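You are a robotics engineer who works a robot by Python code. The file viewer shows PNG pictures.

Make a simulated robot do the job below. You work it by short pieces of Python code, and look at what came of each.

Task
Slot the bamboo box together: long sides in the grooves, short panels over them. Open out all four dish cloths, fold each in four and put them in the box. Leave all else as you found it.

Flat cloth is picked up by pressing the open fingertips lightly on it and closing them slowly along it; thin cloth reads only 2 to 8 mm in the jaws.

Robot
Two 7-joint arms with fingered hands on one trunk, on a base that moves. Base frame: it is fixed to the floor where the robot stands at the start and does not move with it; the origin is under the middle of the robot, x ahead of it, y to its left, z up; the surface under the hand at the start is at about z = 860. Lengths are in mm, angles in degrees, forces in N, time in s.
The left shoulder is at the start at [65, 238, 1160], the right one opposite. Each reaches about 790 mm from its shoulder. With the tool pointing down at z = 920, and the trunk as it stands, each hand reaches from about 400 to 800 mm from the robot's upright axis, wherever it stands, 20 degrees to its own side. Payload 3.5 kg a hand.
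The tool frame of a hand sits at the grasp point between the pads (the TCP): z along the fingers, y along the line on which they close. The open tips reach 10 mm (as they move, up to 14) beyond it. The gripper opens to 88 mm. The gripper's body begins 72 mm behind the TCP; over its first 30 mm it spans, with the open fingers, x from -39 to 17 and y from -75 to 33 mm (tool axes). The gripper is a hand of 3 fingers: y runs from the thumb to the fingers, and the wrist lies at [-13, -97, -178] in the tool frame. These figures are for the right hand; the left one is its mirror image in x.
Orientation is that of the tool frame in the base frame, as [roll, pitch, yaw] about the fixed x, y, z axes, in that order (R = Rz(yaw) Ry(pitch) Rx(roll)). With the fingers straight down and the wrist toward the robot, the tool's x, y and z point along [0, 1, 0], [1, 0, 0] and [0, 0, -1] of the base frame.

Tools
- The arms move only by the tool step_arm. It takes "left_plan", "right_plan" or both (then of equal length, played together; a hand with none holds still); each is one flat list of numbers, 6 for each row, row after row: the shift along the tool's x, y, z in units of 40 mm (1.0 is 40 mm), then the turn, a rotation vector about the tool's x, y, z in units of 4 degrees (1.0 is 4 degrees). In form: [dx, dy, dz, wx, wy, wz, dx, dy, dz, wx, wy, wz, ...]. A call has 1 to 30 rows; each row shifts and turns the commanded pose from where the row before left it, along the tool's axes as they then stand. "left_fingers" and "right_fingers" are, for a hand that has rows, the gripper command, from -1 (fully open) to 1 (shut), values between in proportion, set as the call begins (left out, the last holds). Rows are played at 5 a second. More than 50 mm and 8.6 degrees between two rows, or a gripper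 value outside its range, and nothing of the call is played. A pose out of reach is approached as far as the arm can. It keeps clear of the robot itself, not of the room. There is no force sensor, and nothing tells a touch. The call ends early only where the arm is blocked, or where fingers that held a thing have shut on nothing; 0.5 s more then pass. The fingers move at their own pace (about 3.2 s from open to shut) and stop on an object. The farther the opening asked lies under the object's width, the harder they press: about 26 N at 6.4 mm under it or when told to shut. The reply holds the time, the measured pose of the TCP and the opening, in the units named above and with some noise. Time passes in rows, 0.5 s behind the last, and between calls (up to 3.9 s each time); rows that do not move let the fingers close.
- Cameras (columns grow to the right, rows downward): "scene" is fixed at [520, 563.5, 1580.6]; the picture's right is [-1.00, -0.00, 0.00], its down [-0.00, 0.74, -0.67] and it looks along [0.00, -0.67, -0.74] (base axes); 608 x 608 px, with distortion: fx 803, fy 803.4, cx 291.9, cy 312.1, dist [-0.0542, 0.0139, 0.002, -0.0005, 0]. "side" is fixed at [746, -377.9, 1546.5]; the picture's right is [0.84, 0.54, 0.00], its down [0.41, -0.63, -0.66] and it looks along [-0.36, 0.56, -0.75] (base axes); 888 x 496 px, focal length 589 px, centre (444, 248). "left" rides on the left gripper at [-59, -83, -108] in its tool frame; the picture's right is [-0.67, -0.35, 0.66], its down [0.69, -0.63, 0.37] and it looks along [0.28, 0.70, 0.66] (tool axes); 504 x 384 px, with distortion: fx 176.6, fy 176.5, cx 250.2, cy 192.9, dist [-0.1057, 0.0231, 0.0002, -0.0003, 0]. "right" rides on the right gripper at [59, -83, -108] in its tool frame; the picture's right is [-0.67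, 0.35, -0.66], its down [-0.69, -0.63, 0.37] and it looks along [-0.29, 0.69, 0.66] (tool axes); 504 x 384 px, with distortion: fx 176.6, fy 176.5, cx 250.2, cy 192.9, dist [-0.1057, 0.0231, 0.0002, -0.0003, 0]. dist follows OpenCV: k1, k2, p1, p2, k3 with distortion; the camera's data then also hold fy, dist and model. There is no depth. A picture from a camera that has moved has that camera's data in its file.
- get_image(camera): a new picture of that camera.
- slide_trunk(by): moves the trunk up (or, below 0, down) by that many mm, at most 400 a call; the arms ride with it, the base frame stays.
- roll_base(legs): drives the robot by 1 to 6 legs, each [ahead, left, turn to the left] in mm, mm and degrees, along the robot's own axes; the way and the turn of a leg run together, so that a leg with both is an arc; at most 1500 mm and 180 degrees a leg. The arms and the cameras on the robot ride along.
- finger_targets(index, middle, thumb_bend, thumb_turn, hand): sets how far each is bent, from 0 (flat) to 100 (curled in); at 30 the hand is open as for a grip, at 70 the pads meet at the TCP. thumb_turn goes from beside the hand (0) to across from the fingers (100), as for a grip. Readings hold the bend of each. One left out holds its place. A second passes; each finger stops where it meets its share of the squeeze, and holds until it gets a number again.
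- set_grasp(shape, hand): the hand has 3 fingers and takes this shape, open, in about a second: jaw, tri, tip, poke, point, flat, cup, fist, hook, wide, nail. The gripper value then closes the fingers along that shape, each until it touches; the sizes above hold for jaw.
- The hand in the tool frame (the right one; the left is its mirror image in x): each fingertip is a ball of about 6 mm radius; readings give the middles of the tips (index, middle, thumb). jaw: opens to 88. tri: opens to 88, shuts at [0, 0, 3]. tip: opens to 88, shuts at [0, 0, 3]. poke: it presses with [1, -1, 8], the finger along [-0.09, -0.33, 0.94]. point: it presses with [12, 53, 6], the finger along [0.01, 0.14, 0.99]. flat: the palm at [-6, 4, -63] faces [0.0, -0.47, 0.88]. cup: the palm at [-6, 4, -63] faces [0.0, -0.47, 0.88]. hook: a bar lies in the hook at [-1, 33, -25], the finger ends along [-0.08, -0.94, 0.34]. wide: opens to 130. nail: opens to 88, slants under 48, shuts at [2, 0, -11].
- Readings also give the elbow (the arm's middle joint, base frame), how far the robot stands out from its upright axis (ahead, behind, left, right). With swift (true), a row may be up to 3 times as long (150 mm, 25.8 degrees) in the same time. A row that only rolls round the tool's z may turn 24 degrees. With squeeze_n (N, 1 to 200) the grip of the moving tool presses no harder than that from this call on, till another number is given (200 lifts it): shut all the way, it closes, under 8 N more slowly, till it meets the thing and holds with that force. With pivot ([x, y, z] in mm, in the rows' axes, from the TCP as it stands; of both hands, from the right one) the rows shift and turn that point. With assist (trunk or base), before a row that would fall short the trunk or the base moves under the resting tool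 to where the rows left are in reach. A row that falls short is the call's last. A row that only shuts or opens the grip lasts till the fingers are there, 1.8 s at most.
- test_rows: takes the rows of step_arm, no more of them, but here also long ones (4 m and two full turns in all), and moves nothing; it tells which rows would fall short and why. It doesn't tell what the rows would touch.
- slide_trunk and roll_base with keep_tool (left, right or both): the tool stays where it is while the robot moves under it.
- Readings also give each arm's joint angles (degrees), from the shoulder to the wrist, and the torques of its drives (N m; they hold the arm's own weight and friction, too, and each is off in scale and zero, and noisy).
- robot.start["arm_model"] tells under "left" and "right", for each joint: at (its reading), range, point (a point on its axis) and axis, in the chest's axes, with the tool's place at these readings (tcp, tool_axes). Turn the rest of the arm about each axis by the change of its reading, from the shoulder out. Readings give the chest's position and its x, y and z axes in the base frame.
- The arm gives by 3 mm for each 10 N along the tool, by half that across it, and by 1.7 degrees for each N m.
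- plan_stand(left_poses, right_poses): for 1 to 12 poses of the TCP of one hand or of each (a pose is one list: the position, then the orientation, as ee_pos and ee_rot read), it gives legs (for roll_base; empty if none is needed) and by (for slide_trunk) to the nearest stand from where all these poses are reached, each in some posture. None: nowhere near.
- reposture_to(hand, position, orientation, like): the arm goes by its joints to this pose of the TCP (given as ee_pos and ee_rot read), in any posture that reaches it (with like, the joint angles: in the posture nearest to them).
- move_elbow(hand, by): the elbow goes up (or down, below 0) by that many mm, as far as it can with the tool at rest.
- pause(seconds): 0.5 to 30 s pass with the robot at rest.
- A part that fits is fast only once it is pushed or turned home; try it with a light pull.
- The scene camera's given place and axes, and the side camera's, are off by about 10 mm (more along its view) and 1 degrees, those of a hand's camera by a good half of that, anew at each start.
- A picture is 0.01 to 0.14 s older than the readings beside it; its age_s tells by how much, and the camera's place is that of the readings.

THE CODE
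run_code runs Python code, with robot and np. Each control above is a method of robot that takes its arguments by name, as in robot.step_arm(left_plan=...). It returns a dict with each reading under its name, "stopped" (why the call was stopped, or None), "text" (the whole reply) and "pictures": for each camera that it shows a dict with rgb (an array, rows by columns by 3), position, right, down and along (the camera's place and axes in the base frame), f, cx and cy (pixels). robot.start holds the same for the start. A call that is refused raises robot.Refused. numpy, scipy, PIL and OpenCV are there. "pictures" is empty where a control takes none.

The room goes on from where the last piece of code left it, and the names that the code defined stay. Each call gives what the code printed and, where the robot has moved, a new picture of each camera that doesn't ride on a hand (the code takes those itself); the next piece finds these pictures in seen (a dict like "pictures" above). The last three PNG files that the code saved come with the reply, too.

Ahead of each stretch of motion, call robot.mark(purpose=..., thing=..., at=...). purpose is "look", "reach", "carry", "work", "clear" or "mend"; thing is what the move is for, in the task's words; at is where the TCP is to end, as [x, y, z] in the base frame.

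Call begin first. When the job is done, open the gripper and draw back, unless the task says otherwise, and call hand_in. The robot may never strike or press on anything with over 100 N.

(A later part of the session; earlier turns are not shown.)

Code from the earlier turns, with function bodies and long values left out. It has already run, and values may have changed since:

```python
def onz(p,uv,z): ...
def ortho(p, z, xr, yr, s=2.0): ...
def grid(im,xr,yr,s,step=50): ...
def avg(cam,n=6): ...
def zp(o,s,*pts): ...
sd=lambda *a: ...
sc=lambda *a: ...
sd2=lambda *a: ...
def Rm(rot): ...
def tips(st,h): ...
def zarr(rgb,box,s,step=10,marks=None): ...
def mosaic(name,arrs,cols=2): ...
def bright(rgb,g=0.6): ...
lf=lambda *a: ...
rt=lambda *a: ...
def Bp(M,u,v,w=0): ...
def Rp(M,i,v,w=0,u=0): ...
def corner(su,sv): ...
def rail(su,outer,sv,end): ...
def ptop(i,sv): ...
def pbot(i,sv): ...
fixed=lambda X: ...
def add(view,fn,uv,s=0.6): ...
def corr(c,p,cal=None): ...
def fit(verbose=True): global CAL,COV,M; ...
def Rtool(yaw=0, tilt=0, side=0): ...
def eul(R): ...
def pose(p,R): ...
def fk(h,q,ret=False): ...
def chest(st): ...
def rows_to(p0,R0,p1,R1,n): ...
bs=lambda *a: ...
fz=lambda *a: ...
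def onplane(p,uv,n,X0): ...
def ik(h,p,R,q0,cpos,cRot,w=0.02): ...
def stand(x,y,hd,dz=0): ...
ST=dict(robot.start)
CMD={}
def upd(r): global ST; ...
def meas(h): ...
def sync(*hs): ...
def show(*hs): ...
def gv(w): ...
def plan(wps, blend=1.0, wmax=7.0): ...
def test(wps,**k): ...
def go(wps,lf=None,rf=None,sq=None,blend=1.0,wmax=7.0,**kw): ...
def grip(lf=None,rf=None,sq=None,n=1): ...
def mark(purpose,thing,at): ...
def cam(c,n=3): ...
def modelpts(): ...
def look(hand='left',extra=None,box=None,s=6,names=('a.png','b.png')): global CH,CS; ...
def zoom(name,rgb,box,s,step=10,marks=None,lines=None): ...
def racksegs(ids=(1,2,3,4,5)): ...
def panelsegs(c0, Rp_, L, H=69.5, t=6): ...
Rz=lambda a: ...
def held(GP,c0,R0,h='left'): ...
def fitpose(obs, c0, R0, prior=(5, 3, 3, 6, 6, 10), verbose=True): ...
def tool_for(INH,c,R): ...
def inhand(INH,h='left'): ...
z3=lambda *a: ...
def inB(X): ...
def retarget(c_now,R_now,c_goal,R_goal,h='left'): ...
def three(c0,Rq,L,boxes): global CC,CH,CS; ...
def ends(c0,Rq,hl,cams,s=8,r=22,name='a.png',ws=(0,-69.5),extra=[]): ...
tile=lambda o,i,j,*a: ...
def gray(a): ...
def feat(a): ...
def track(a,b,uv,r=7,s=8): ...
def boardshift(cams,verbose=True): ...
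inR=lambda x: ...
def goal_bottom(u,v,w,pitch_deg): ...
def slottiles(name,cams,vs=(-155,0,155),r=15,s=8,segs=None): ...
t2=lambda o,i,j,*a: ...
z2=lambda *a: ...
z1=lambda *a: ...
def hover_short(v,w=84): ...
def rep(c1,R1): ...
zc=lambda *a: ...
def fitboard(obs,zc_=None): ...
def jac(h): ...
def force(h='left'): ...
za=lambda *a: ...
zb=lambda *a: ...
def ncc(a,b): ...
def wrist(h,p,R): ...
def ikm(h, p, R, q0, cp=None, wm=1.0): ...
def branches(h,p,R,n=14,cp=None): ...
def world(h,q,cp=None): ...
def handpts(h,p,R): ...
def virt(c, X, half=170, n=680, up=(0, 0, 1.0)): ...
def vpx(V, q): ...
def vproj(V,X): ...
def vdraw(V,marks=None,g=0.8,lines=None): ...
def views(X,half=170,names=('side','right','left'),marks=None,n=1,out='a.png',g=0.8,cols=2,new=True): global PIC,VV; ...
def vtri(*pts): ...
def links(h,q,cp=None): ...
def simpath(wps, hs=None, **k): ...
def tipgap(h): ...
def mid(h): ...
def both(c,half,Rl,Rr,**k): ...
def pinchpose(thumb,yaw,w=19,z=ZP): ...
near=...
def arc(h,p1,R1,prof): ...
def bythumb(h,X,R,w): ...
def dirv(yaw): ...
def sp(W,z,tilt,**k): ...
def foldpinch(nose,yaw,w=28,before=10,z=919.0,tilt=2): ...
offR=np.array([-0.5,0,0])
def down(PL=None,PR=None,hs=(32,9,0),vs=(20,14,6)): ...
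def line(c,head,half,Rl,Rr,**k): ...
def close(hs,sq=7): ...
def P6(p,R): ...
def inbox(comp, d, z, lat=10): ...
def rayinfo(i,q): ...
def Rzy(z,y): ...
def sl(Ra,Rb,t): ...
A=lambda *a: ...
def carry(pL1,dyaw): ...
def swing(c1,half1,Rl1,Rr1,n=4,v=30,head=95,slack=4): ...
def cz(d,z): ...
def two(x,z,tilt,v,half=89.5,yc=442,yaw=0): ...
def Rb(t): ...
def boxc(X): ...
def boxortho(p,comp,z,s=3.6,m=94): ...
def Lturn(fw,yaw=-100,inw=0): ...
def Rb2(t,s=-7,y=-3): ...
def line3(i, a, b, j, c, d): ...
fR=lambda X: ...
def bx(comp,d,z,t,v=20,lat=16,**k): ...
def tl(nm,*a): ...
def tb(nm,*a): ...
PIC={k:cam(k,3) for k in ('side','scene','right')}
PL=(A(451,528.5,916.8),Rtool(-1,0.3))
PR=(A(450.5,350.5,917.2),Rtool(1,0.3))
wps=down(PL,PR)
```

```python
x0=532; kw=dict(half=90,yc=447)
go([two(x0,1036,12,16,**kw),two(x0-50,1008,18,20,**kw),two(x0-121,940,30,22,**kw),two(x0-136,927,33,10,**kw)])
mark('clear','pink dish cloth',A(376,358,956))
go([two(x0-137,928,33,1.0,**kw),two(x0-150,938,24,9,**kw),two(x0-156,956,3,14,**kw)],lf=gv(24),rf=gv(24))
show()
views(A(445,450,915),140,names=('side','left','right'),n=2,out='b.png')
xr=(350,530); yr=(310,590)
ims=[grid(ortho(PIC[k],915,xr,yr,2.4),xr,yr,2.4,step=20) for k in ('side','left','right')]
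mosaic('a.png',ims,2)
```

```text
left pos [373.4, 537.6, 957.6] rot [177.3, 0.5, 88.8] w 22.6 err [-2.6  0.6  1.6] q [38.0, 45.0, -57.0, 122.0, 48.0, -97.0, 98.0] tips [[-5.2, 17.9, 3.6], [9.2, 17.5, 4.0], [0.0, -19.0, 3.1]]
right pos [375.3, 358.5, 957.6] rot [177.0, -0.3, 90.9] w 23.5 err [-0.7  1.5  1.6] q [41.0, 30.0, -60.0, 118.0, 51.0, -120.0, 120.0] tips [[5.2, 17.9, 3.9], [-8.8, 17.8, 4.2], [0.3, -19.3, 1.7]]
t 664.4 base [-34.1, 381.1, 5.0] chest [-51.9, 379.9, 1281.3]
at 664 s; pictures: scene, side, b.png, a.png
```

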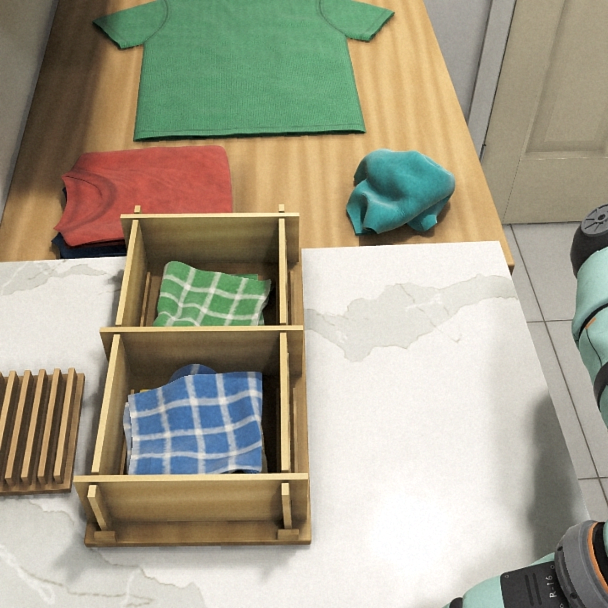

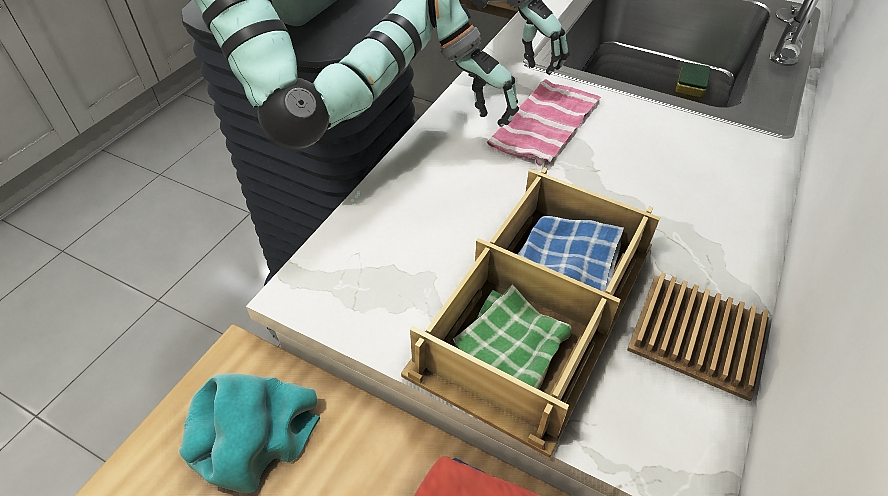

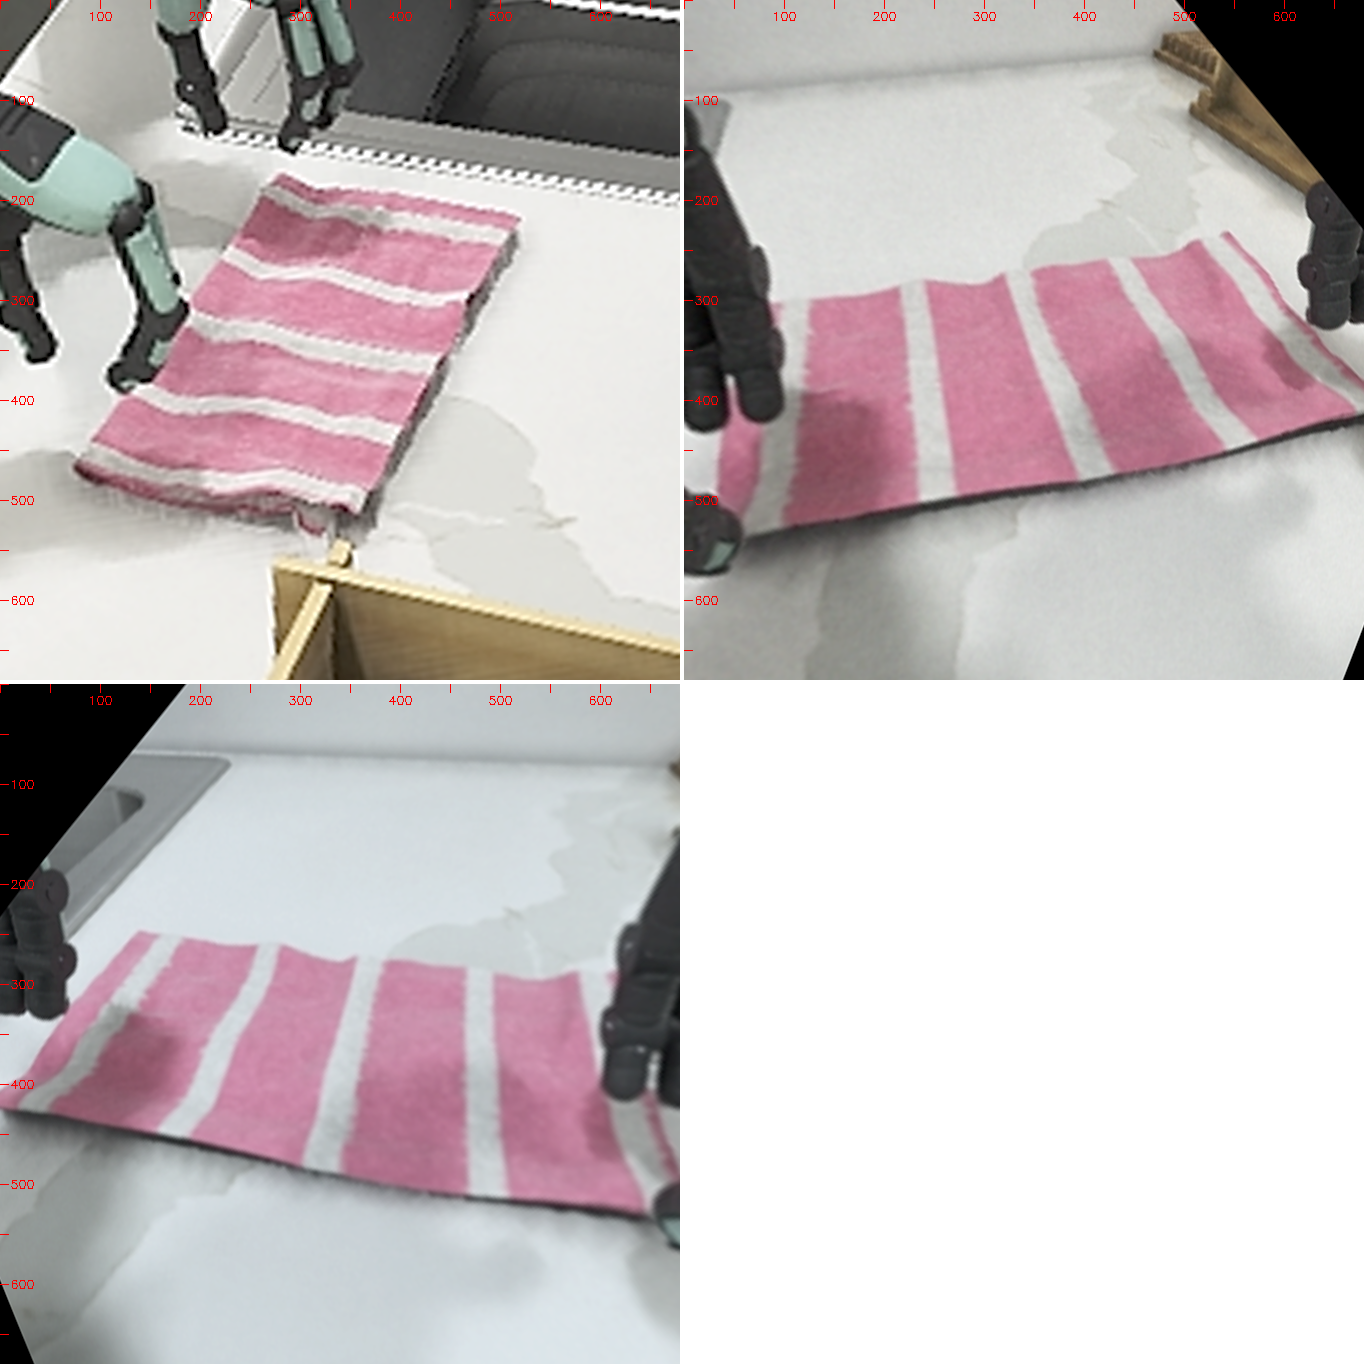

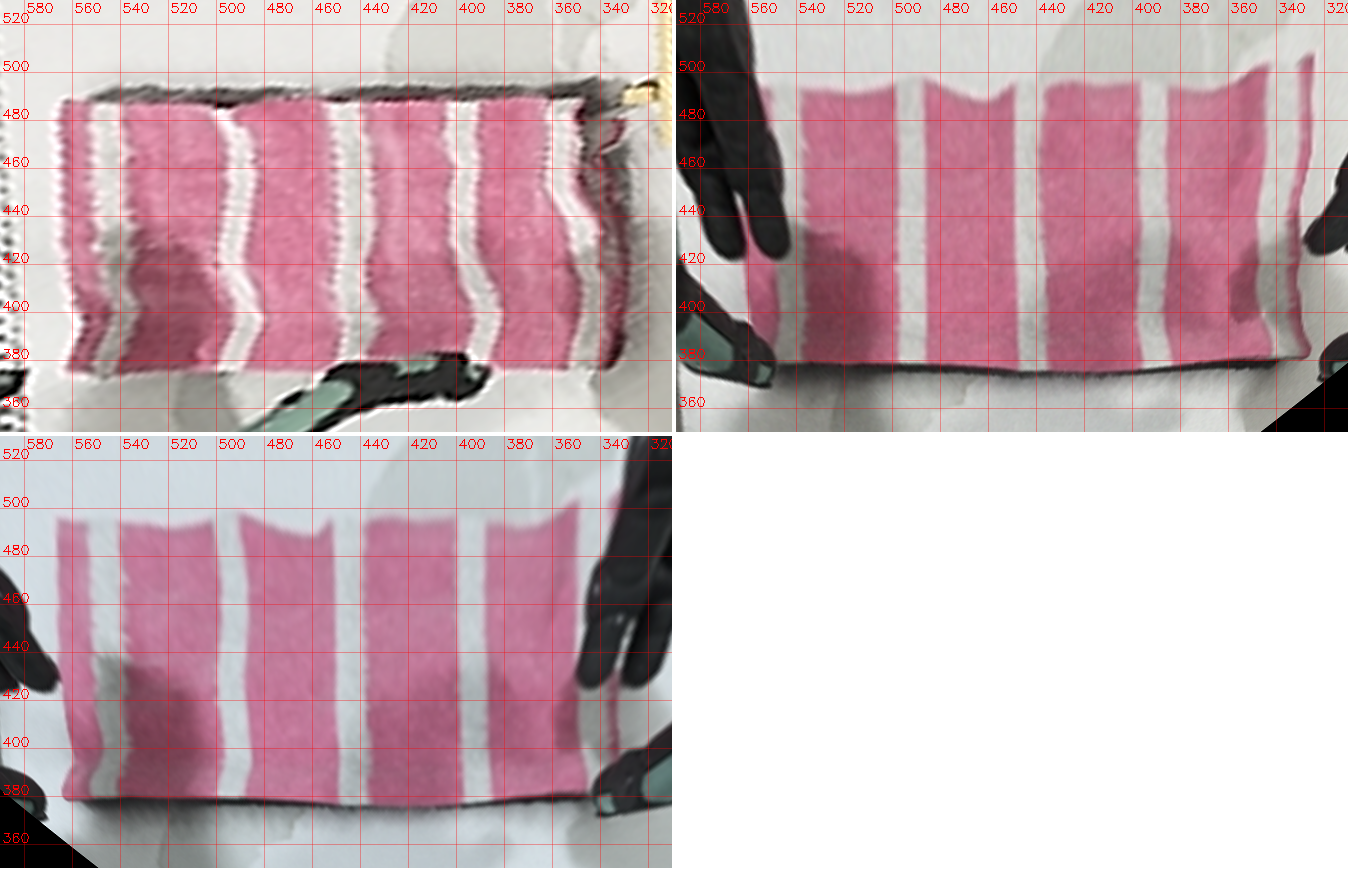

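```python
views(inbox(-1,75,935,0),95,names=('side','scene'),n=3,g=0.75)
```

```text
at 664 s; pictures: a.png
```

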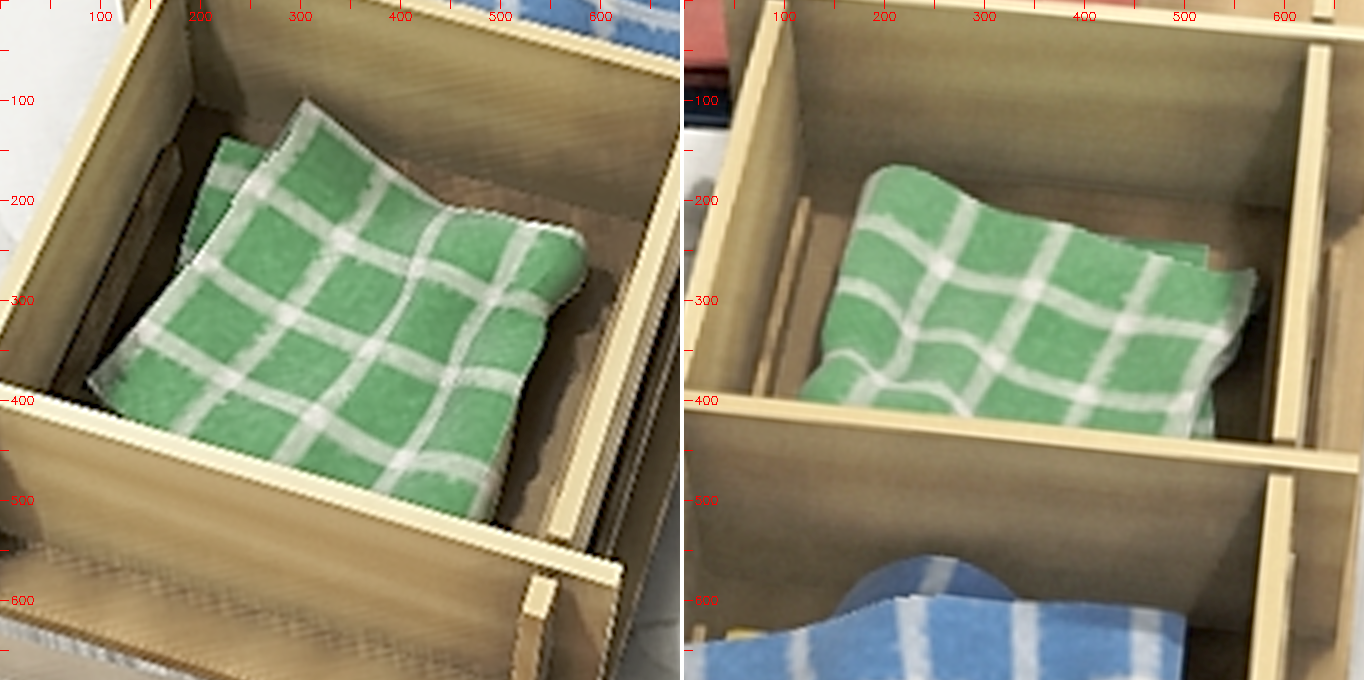

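```python
tb('corner near-right',(0,(88,380)),(1,(570,271)))
tb('c(1,1)',(0,(232,383)),(1,(445,323)))
tb('c(2,1)',(0,(315,420)),(1,(348,288)))
tb('c(3,1)',(0,(402,465)),(1,(258,265)))
tb('c(1,2)',(0,(292,313)),(1,(402,392)))
tb('c(2,2)',(0,(370,352)),(1,(308,357)))
tb('c(3,2)',(0,(453,378)),(1,(226,333)))
tb('c(3,3)',(0,(495,300)),(1,(195,382)))
a=PIC['side']
for q in [(660,277),(768,313),(755,395),(630,340)]: print(onz(a,q,945))
```

```text
corner near-right [542.8 -38.3 934.8] d,lat,z 13 -34 935 [[0.1, 0.0], [0.1, -0.0]]
c(1,1) [577.1 -20.4 925.9] d,lat,z 48 -18 926 [[-0.7, -0.3], [-0.8, 0.2]]
c(2,1) [605.1 -25.8 930.2] d,lat,z 76 -24 930 [[-0.0, -0.0], [-0.0, 0.0]]
c(3,1) [632.2 -30.7 929.8] d,lat,z 103 -30 930 [[-0.1, -0.0], [-0.2, 0.0]]
c(1,2) [584.9   7.3 926.4] d,lat,z 57 10 926 [[-0.4, -0.1], [-0.4, 0.1]]
c(2,2) [611.7   1.1 929.3] d,lat,z 83 2 929 [[0.3, 0.1], [0.3, -0.1]]
c(3,2) [636.2  -1.1 932.6] d,lat,z 108 -1 933 [[-0.4, -0.1], [-0.4, 0.1]]
c(3,3) [640.   23.6 939.1] d,lat,z 113 24 939 [[-0.3, -0.1], [-0.4, 0.1]]
[723.8642358  181.99045208 945.        ]
[855.94986076 198.96965195 945.        ]
[869.53763935  75.64000755 945.        ]
[725.7995861   68.90253573 945.        ]
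at 664 s; pictures: none, as the robot has not moved
```

```python
PR=(A(427.5,445.8,916.3),Rtool(90,0.3))
wps=[dict(left=(A(381,562,985),Rtool(-6,6)),right=(A(398,370,966),Rtool(32,1)),v=26),
     dict(left=(A(390,600,1030),Rtool(-18,12)),right=(A(420,425,960),Rtool(78,0.3)),v=30),
     dict(right=(PR[0]+offR+A(0,0,24),PR[1]),v=18)]+down(None,PR,hs=(9,0),vs=(14,6))
test(wps); simpath(wps)
mark('reach','pink dish cloth, centre line',PR[0])
go(wps,rf=gv(44)); show(); print(tips(ST,'right'))
views(A(435,447,920),110,names=('side','left','right'),n=2)
```

```text
17 rows: every row is in reach
left lowest elbow [ 141.  812. 1117.] min wrist z 1131.0 max err 0.0 end q [ 38.  66. -50. 128.  50. -65.  71.]
right lowest elbow [ 234.   56. 1092.] min wrist z 1094.0 max err 0.0 end q [ 56.  24. -61.  74.  97. -63. -20.]
left pos [388.6, 600.1, 1031.4] rot [168.4, 0.3, 72.0] w 22.6 err [-1.4  0.1  1.4] q [38.0, 66.0, -48.0, 128.0, 51.0, -66.0, 71.0] tips [[-5.2, 17.9, 3.6], [9.2, 17.5, 4.0], [0.0, -19.0, 3.1]]
right pos [426.6, 447.9, 920.5] rot [179.5, -0.1, 179.8] w 44.0 err [-0.4  2.1  4.2] q [60.0, 27.0, -68.0, 76.0, 101.0, -57.0, -20.0] tips [[5.3, 28.9, 3.2], [-9.2, 28.3, 3.1], [-0.4, -28.2, 2.0]]
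t 668.7 base [-34.1, 381.1, 5.0] chest [-52.8, 380.1, 1280.2]
[[421.39586918 476.84516664 917.56157345]
 [435.89382679 476.19370555 917.63102632]
 [426.89770525 419.71731596 918.25329314]]
at 669 s; pictures: scene, side, a.png
```

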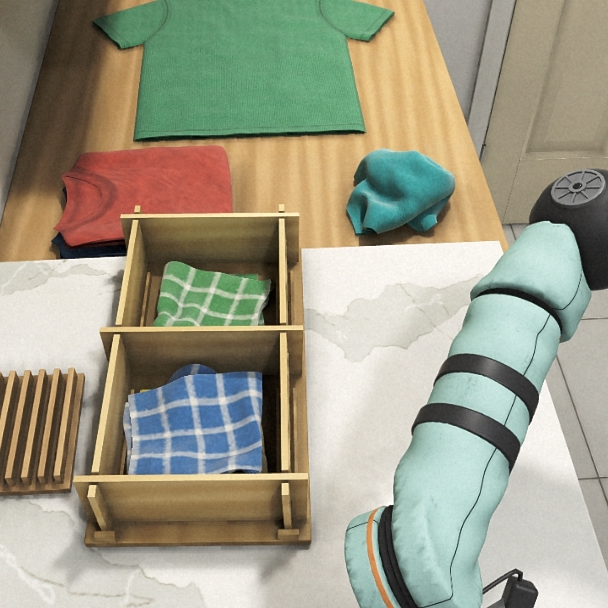

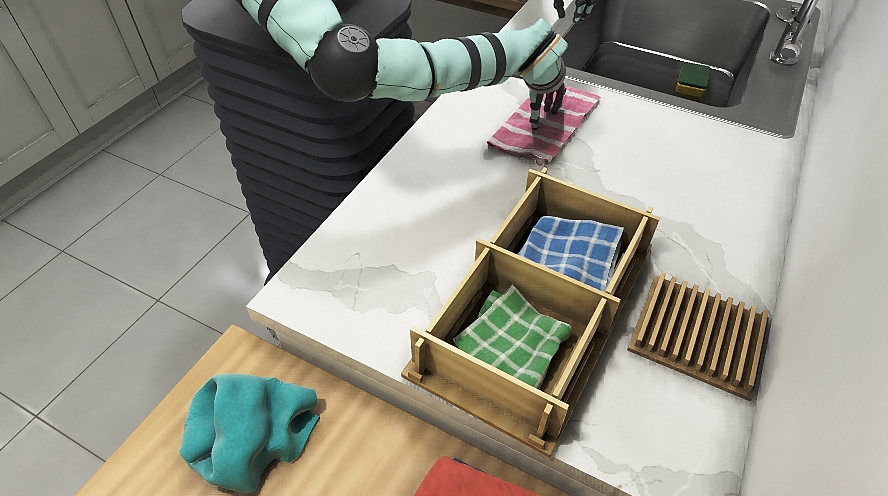

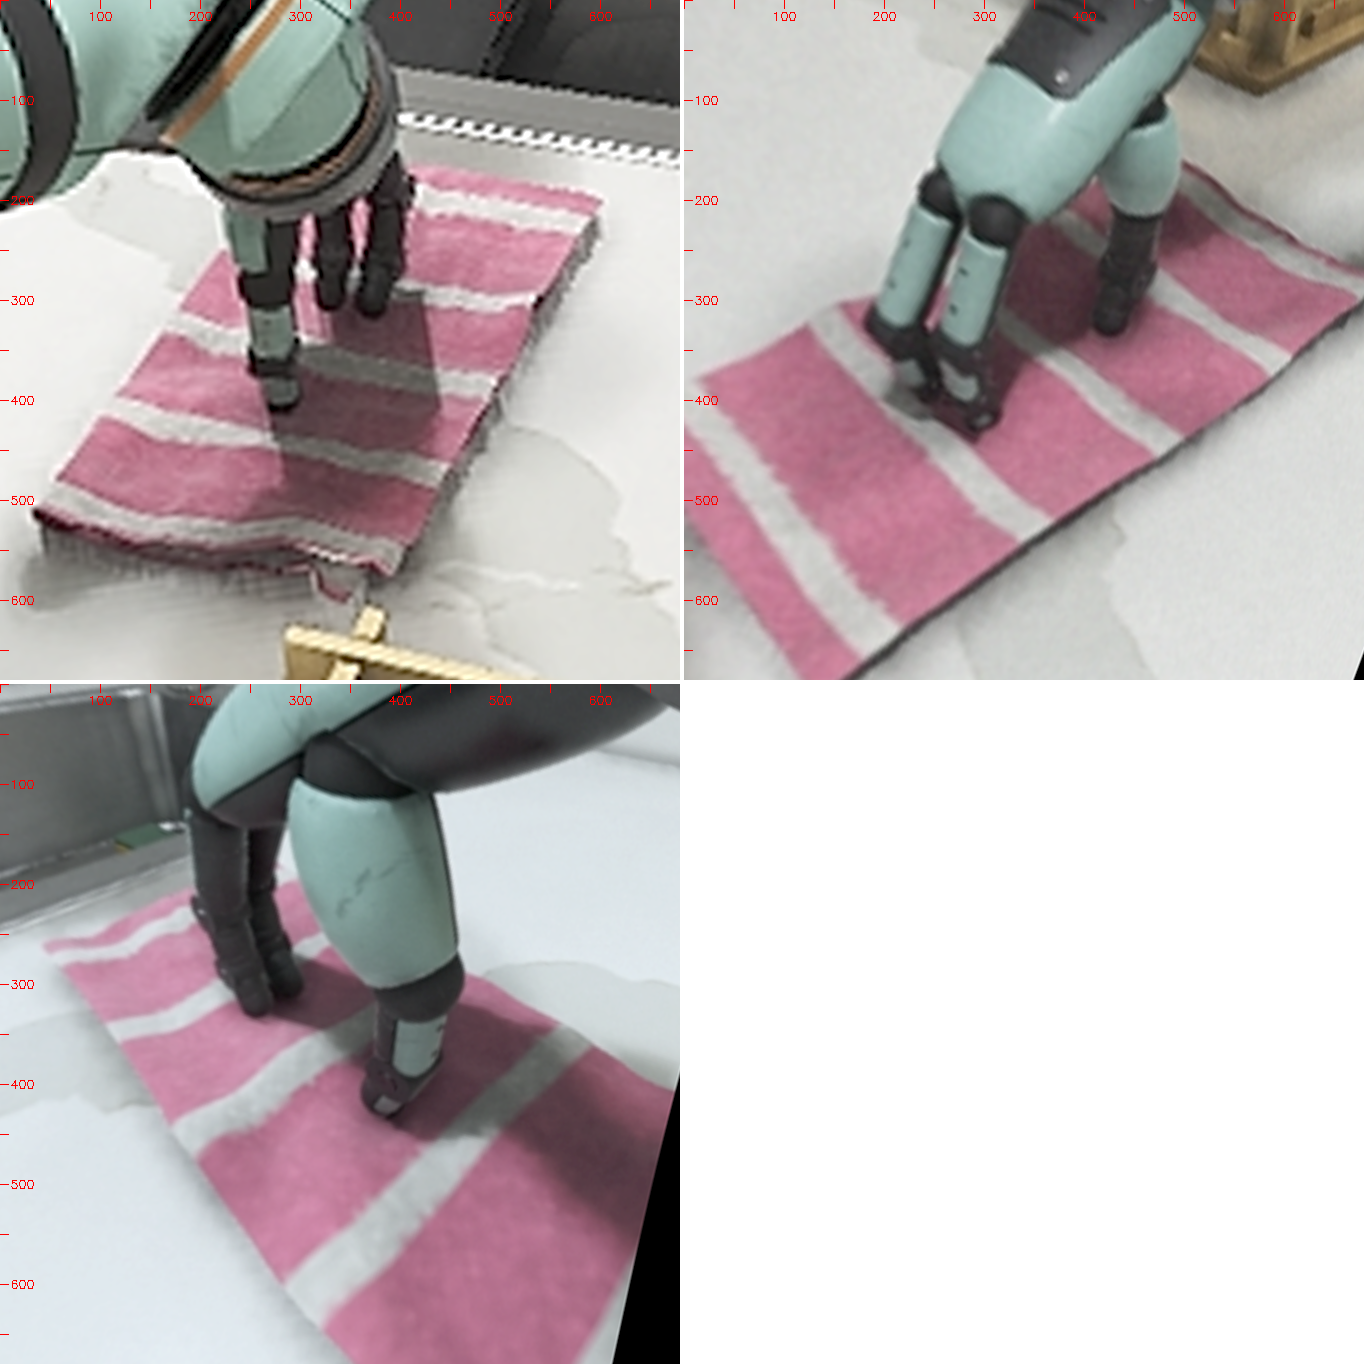

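```python
close(['right'],sq=7.9); show()
views(A(435,447,920),110,names=('side','left','right'),n=2)
```

```text
gap [13.0] 671.4
left pos [388.7, 600.2, 1031.4] rot [168.4, 0.3, 72.0] w 22.6 err [-1.3  0.2  1.4] q [38.0, 66.0, -48.0, 128.0, 51.0, -66.0, 70.0] tips [[-5.2, 17.9, 3.6], [9.2, 17.5, 4.0], [0.0, -19.0, 3.1]]
right pos [427.1, 448.1, 921.5] rot [179.6, 0.0, 179.7] w 0.0 err [0.1 2.3 5.2] q [60.0, 27.0, -68.0, 76.0, 100.0, -57.0, -19.0] tips [[6.0, 0.8, 2.8], [-8.0, 1.2, 4.4], [0.5, -12.0, 3.4]]
t 671.4 base [-34.1, 381.1, 5.0] chest [-52.8, 380.1, 1280.2]
at 671 s; pictures: scene, side, a.png
```

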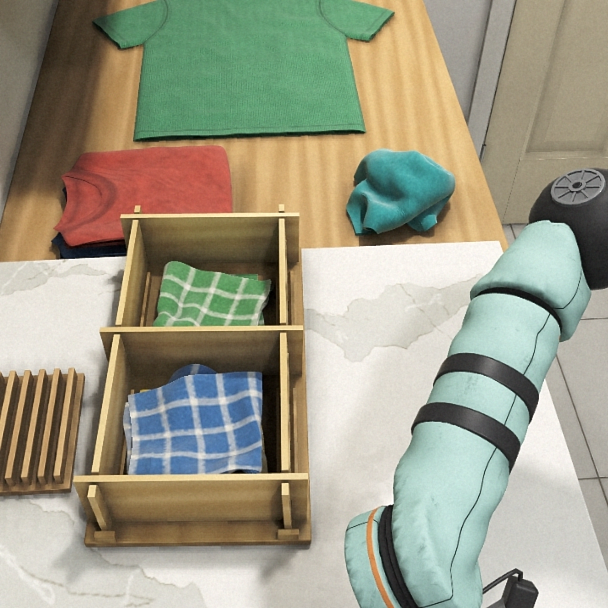

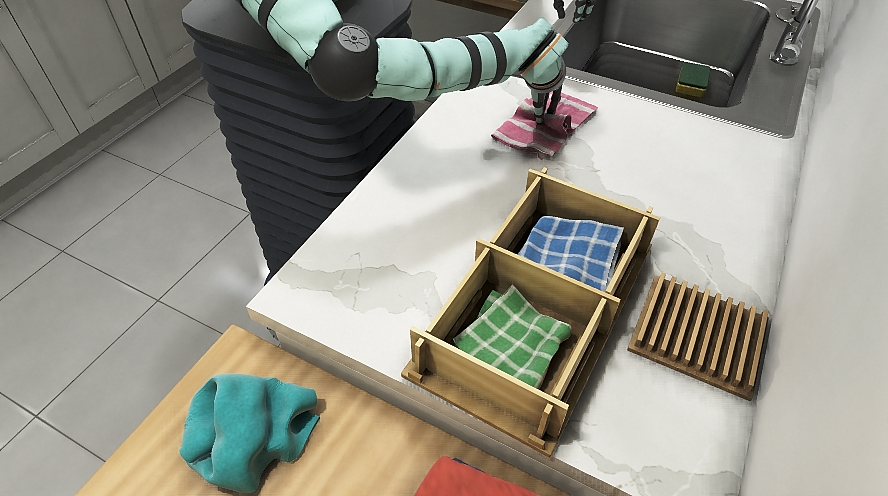

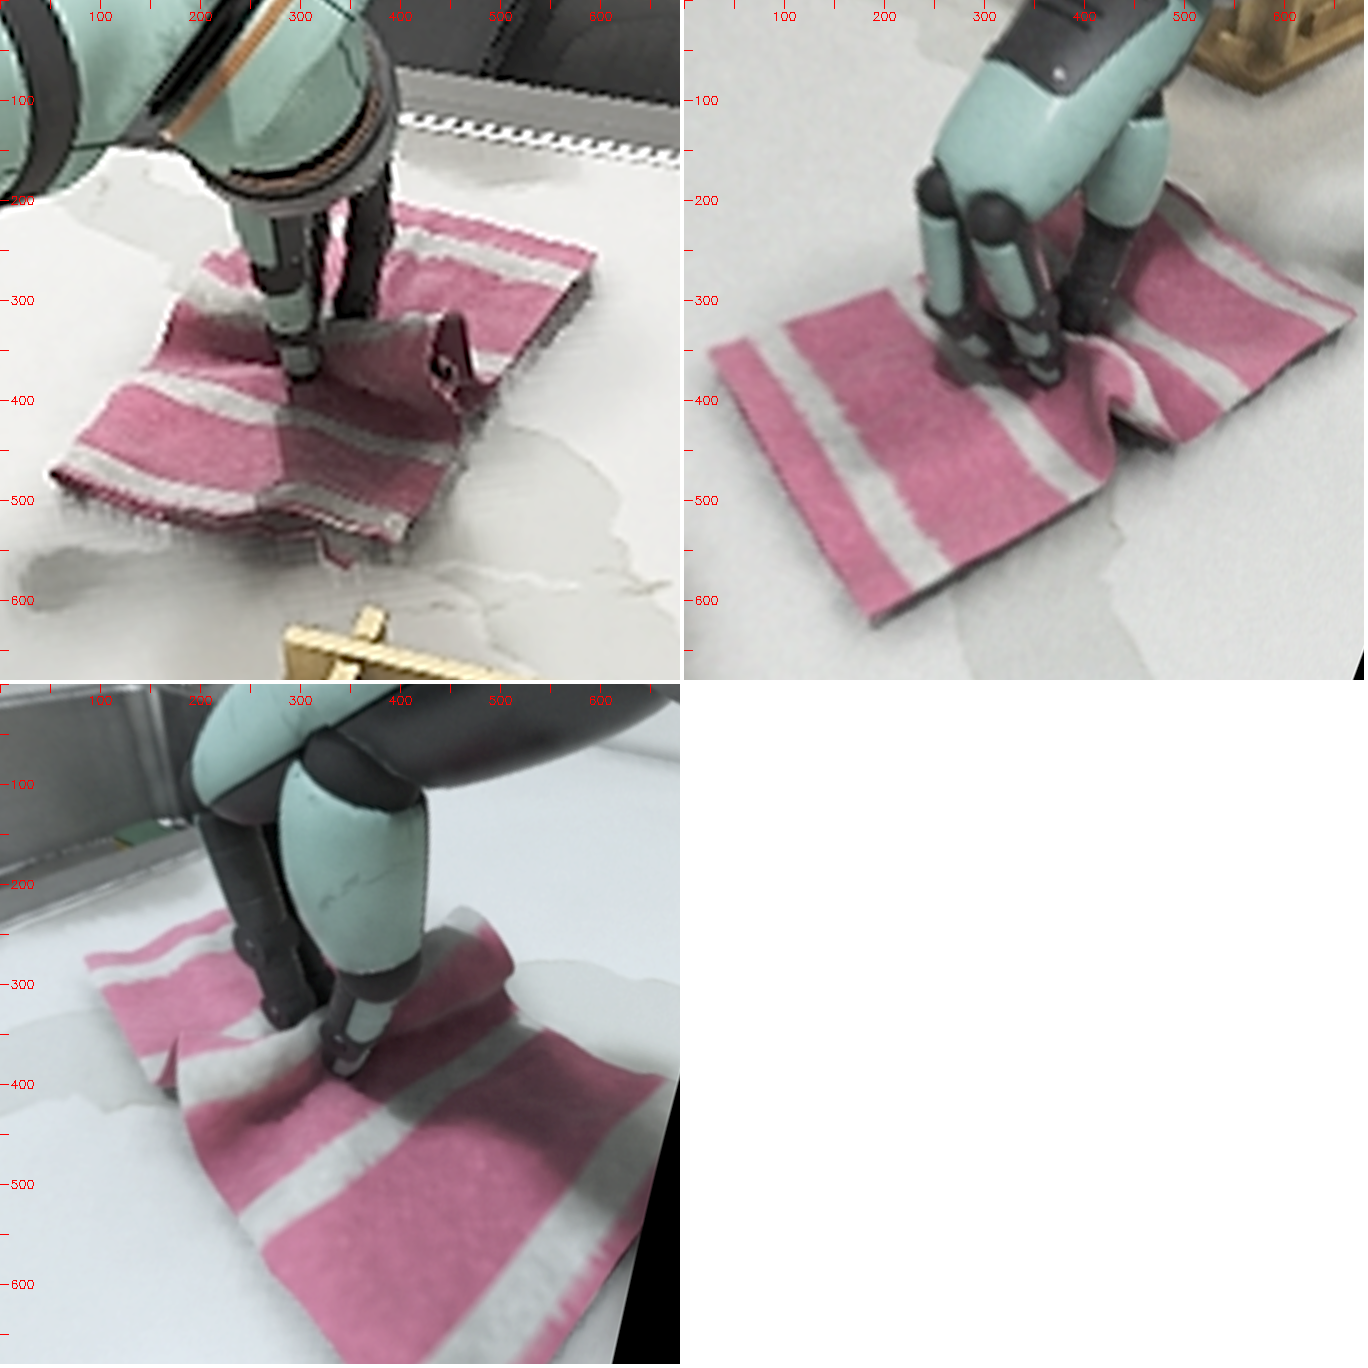

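```python
mark('work','pink dish cloth, second fold',A(430,425,1080))
go([dict(right=(A(427,446,938),Rtool(90,0.3)),v=9),dict(right=(A(428,444,990),Rtool(90,0)),v=18),dict(right=(A(430,425,1080),Rtool(82,0)),v=26)],sq=10)
show(); print(tipgap('right'))
```

```text
left pos [389.1, 600.3, 1031.2] rot [168.4, 0.3, 72.0] w 22.6 err [-0.9  0.3  1.2] q [38.0, 66.0, -48.0, 129.0, 51.0, -66.0, 71.0] tips [[-5.2, 17.9, 3.6], [9.2, 17.5, 4.0], [0.0, -19.0, 3.1]]
right pos [429.2, 425.4, 1082.2] rot [179.9, 0.0, 171.7] w 0.0 err [-0.8  0.4  2.2] q [74.0, 41.0, -65.0, 96.0, 106.0, -66.0, 7.0] tips [[5.3, 0.1, 2.7], [-8.3, 1.6, 4.3], [0.5, -12.0, 3.4]]
t 674.5 base [-34.1, 381.1, 5.0] chest [-51.4, 380.3, 1280.1]
12.8
at 675 s; pictures: scene, side
```

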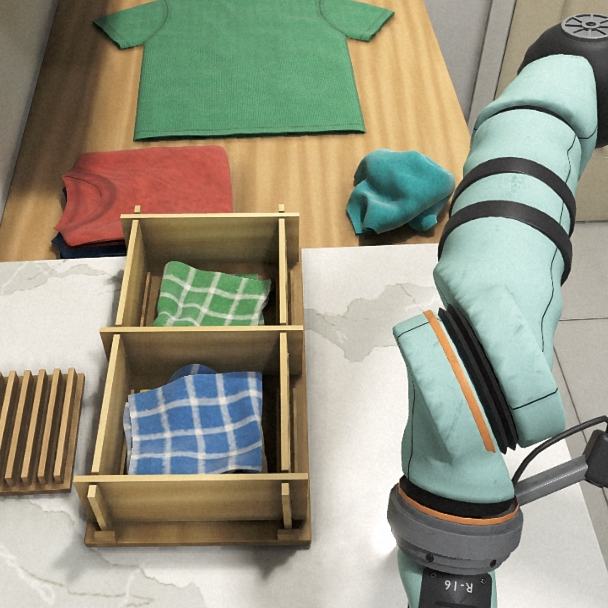

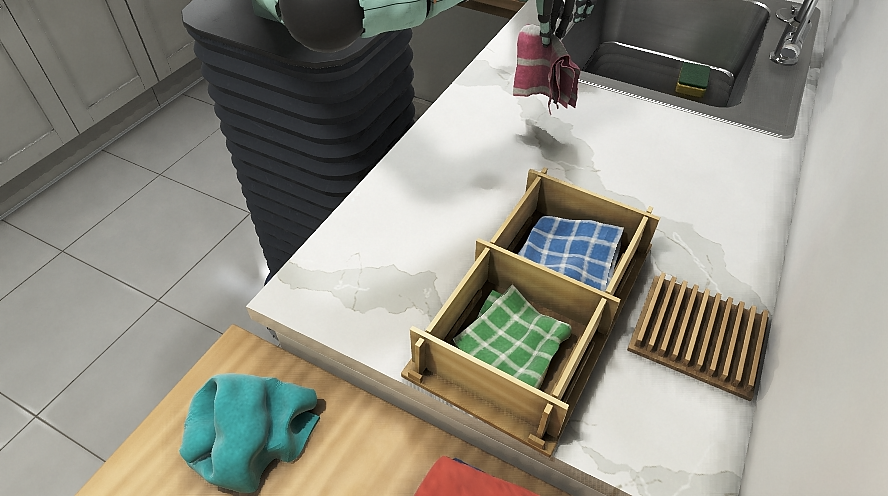

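```python
views(A(440,425,1020),110,names=('side','left','right'),n=1)
```

```text
at 675 s; pictures: a.png
```

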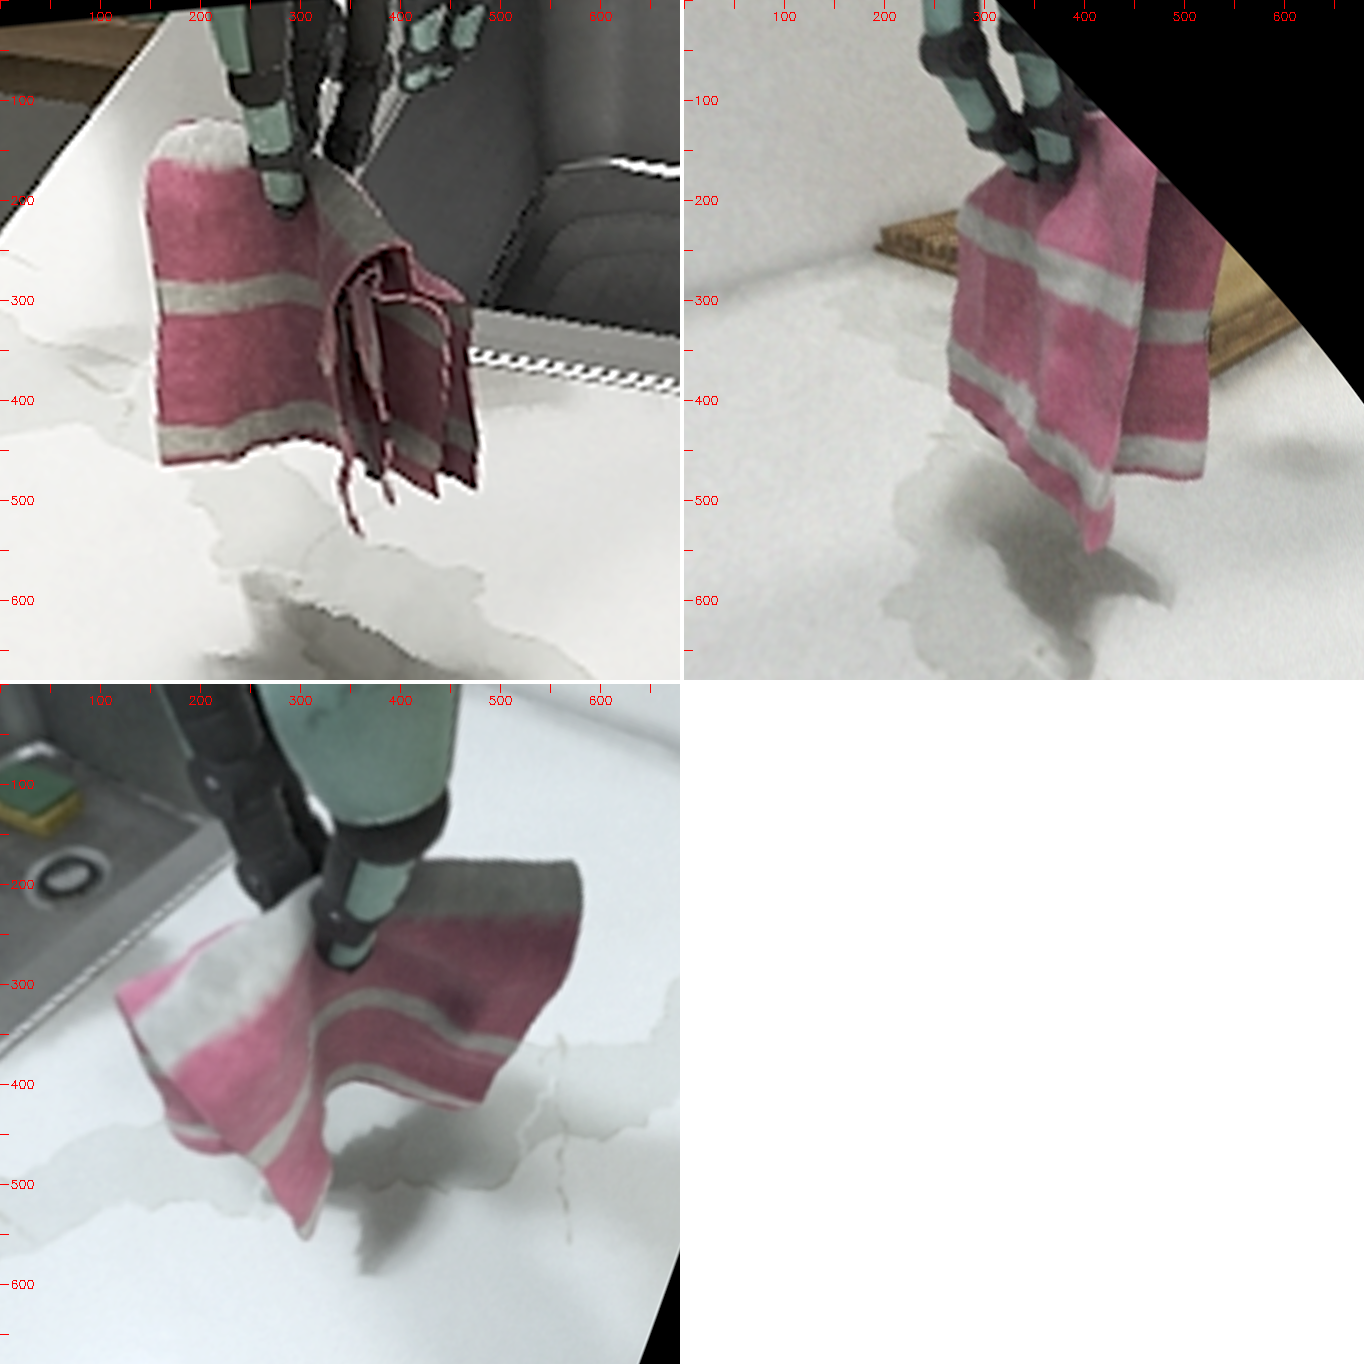

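```python
pT,RT=meas('right')
tl('thumb fold corner',(0,(162,465)),(1,(518,478)),(2,(305,555)))
tl('thumb free corner',(0,(362,537)),(2,(482,420)))
tl('finger fold corner',(1,(412,550)),(2,(200,468)))
tl('finger free corner',(0,(476,490)),(1,(265,397)))
tl('top open end',(0,(385,247)),(2,(574,180)))
tl('top fold end',(0,(178,123)),(2,(120,310)))
```

```text
thumb fold corner [388.5 395.6 978.4] tool [ 36. -36. 104.] [[-0.1, -0.5], [-1.0, 1.0], [-0.9, 0.8]]
thumb free corner [466.  378.5 980.1] tool [-43. -41. 102.] [[0.6, -0.3], [-0.9, 0.3]]
finger fold corner [387.6 445.8 978. ] tool [ 44.  14. 104.] [[0.5, -0.0], [0.4, 0.0]]
finger free corner [489.8 418.6 977.6] tool [-61.   2. 105.] [[0.1, -0.1], [0.1, -0.0]]
top open end [ 472.5  381.7 1087. ] tool [-49. -37.  -5.] [[1.3, -1.3], [-3.1, 1.5]]
top fold end [ 382.5  433.8 1085.5] tool [47.  2. -3.] [[0.9, -0.8], [-2.3, 0.8]]
at 675 s; pictures: none, as the robot has not moved
```

```python
k=dict(lat=7,s=0,y=6)
wps=[dict(right=(A(425,330,1078),Rtool(55,0)),v=26,w=5),dict(right=(A(434,160,1068),Rtool(22,0)),v=30,w=5),bx(-1,-72,1054,0,v=26,**k)]
w1=[bx(-1,-42,1046,0,v=16,**k),bx(-1,0,1032,-2,v=18,**k),bx(-1,66,1009,-8,v=18,**k)]
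w2=[bx(-1,105,988,-8,v=14,**k),bx(-1,107,972,-6,v=12,**k),bx(-1,106,959,-3,v=10,**k)]
test(wps+w1+w2); simpath(wps+w1+w2)
mark('carry','pink dish cloth to the box',inbox(-1,106,959,7))
go(wps); show()
views(CMD['right'][0]+A(15,0,-55),120,names=('side','scene','right'),n=1)
```

```text
34 rows: every row is in reach
right lowest elbow [ 271.   -9. 1212.] min wrist z 1142.0 max err 0.0 end q [ 60.  52. -62.  41. 100. -49.   7.]
left pos [389.2, 599.1, 1031.4] rot [168.4, 0.3, 72.0] w 22.6 err [-0.8 -0.9  1.4] q [38.0, 66.0, -48.0, 128.0, 51.0, -66.0, 70.0] tips [[-5.2, 17.9, 3.6], [9.2, 17.5, 4.0], [0.0, -19.0, 3.1]]
right pos [453.6, 0.9, 1054.8] rot [-179.9, -0.2, 98.0] w 0.0 err [-2.6  1.   0.8] q [50.0, 98.0, -65.0, 111.0, 82.0, -42.0, 48.0] tips [[5.3, 0.1, 2.7], [-8.3, 1.6, 4.3], [-1.8, -11.9, 4.3]]
t 680.5 base [-34.1, 381.1, 5.0] chest [-52.5, 378.7, 1281.5]
at 681 s; pictures: scene, side, a.png
```

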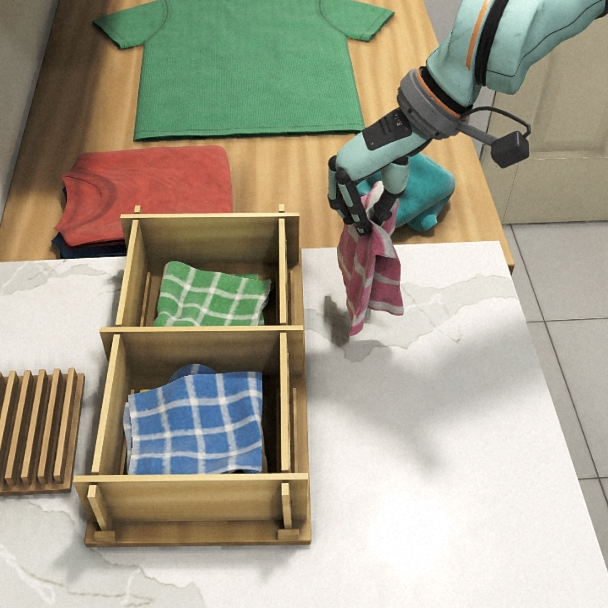

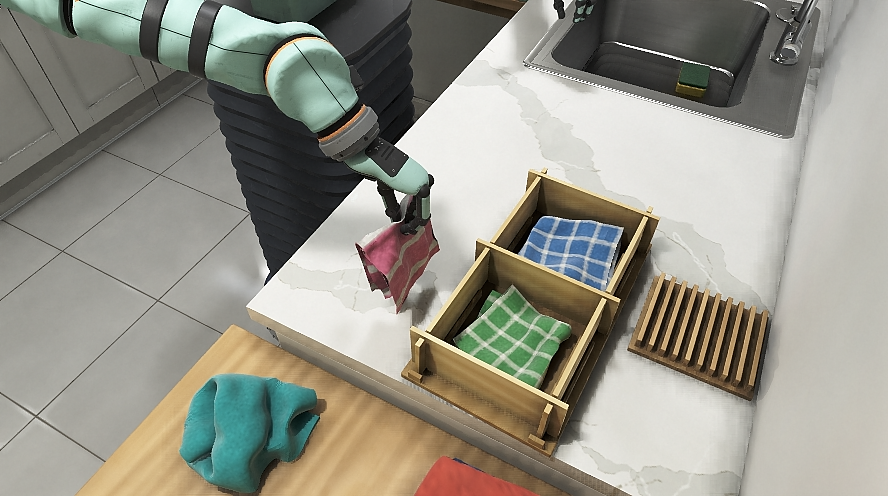

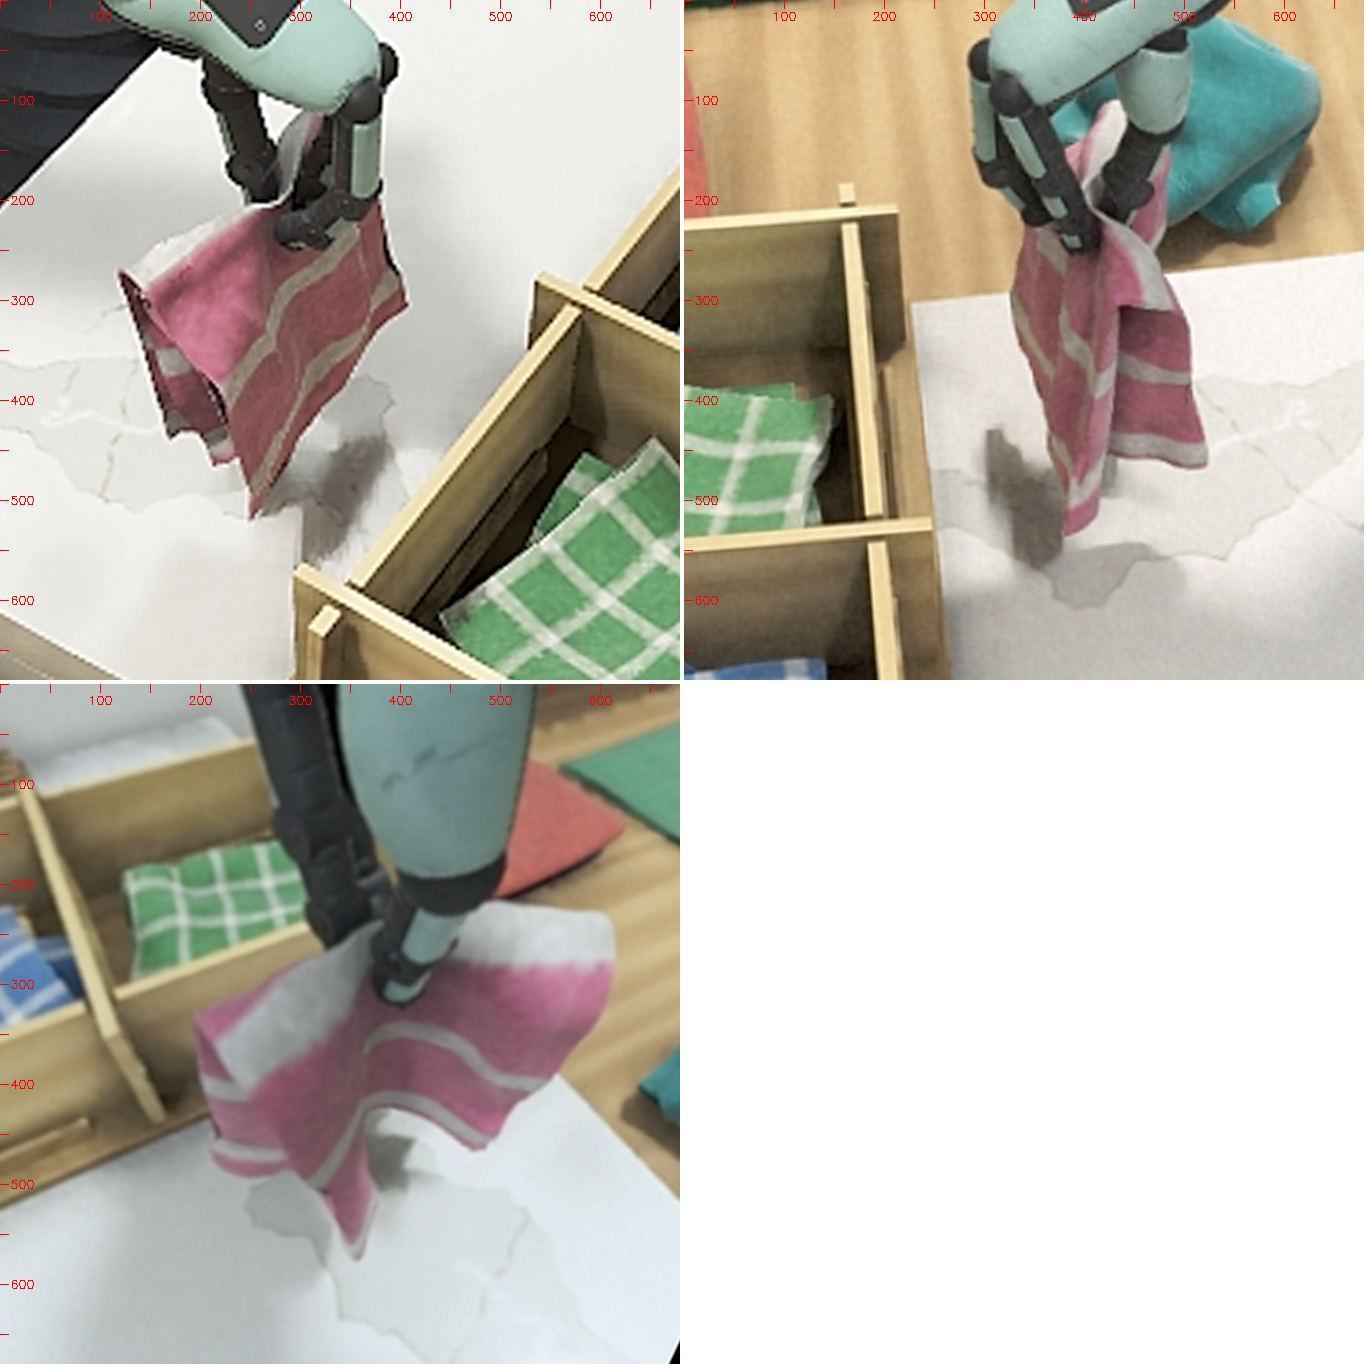

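```python
k=dict(lat=7,s=-3,y=3)
w1=[bx(-1,-42,1046,0,v=16,**k),bx(-1,0,1032,-2,v=18,**k),bx(-1,66,1009,-8,v=18,**k)]
go(w1); show()
views(inbox(-1,40,980,0),120,names=('side','scene','right'),n=1)
```

```text
left pos [389.2, 599.4, 1031.3] rot [168.4, 0.3, 72.0] w 22.6 err [-0.8 -0.6  1.3] q [38.0, 66.0, -48.0, 128.0, 51.0, -66.0, 71.0] tips [[-5.2, 17.9, 3.6], [9.2, 17.5, 4.0], [0.0, -19.0, 3.1]]
right pos [592.3, 6.3, 1009.0] rot [-172.0, 3.0, 95.1] w 0.0 err [-1.9  1.3  0. ] q [63.0, 66.0, -68.0, 66.0, 95.0, -59.0, 32.0] tips [[5.3, 0.1, 2.7], [-7.9, -0.2, 4.3], [-1.8, -11.9, 4.3]]
t 683.2 base [-34.1, 381.1, 5.0] chest [-51.4, 379.1, 1281.3]
at 684 s; pictures: scene, side, a.png
```

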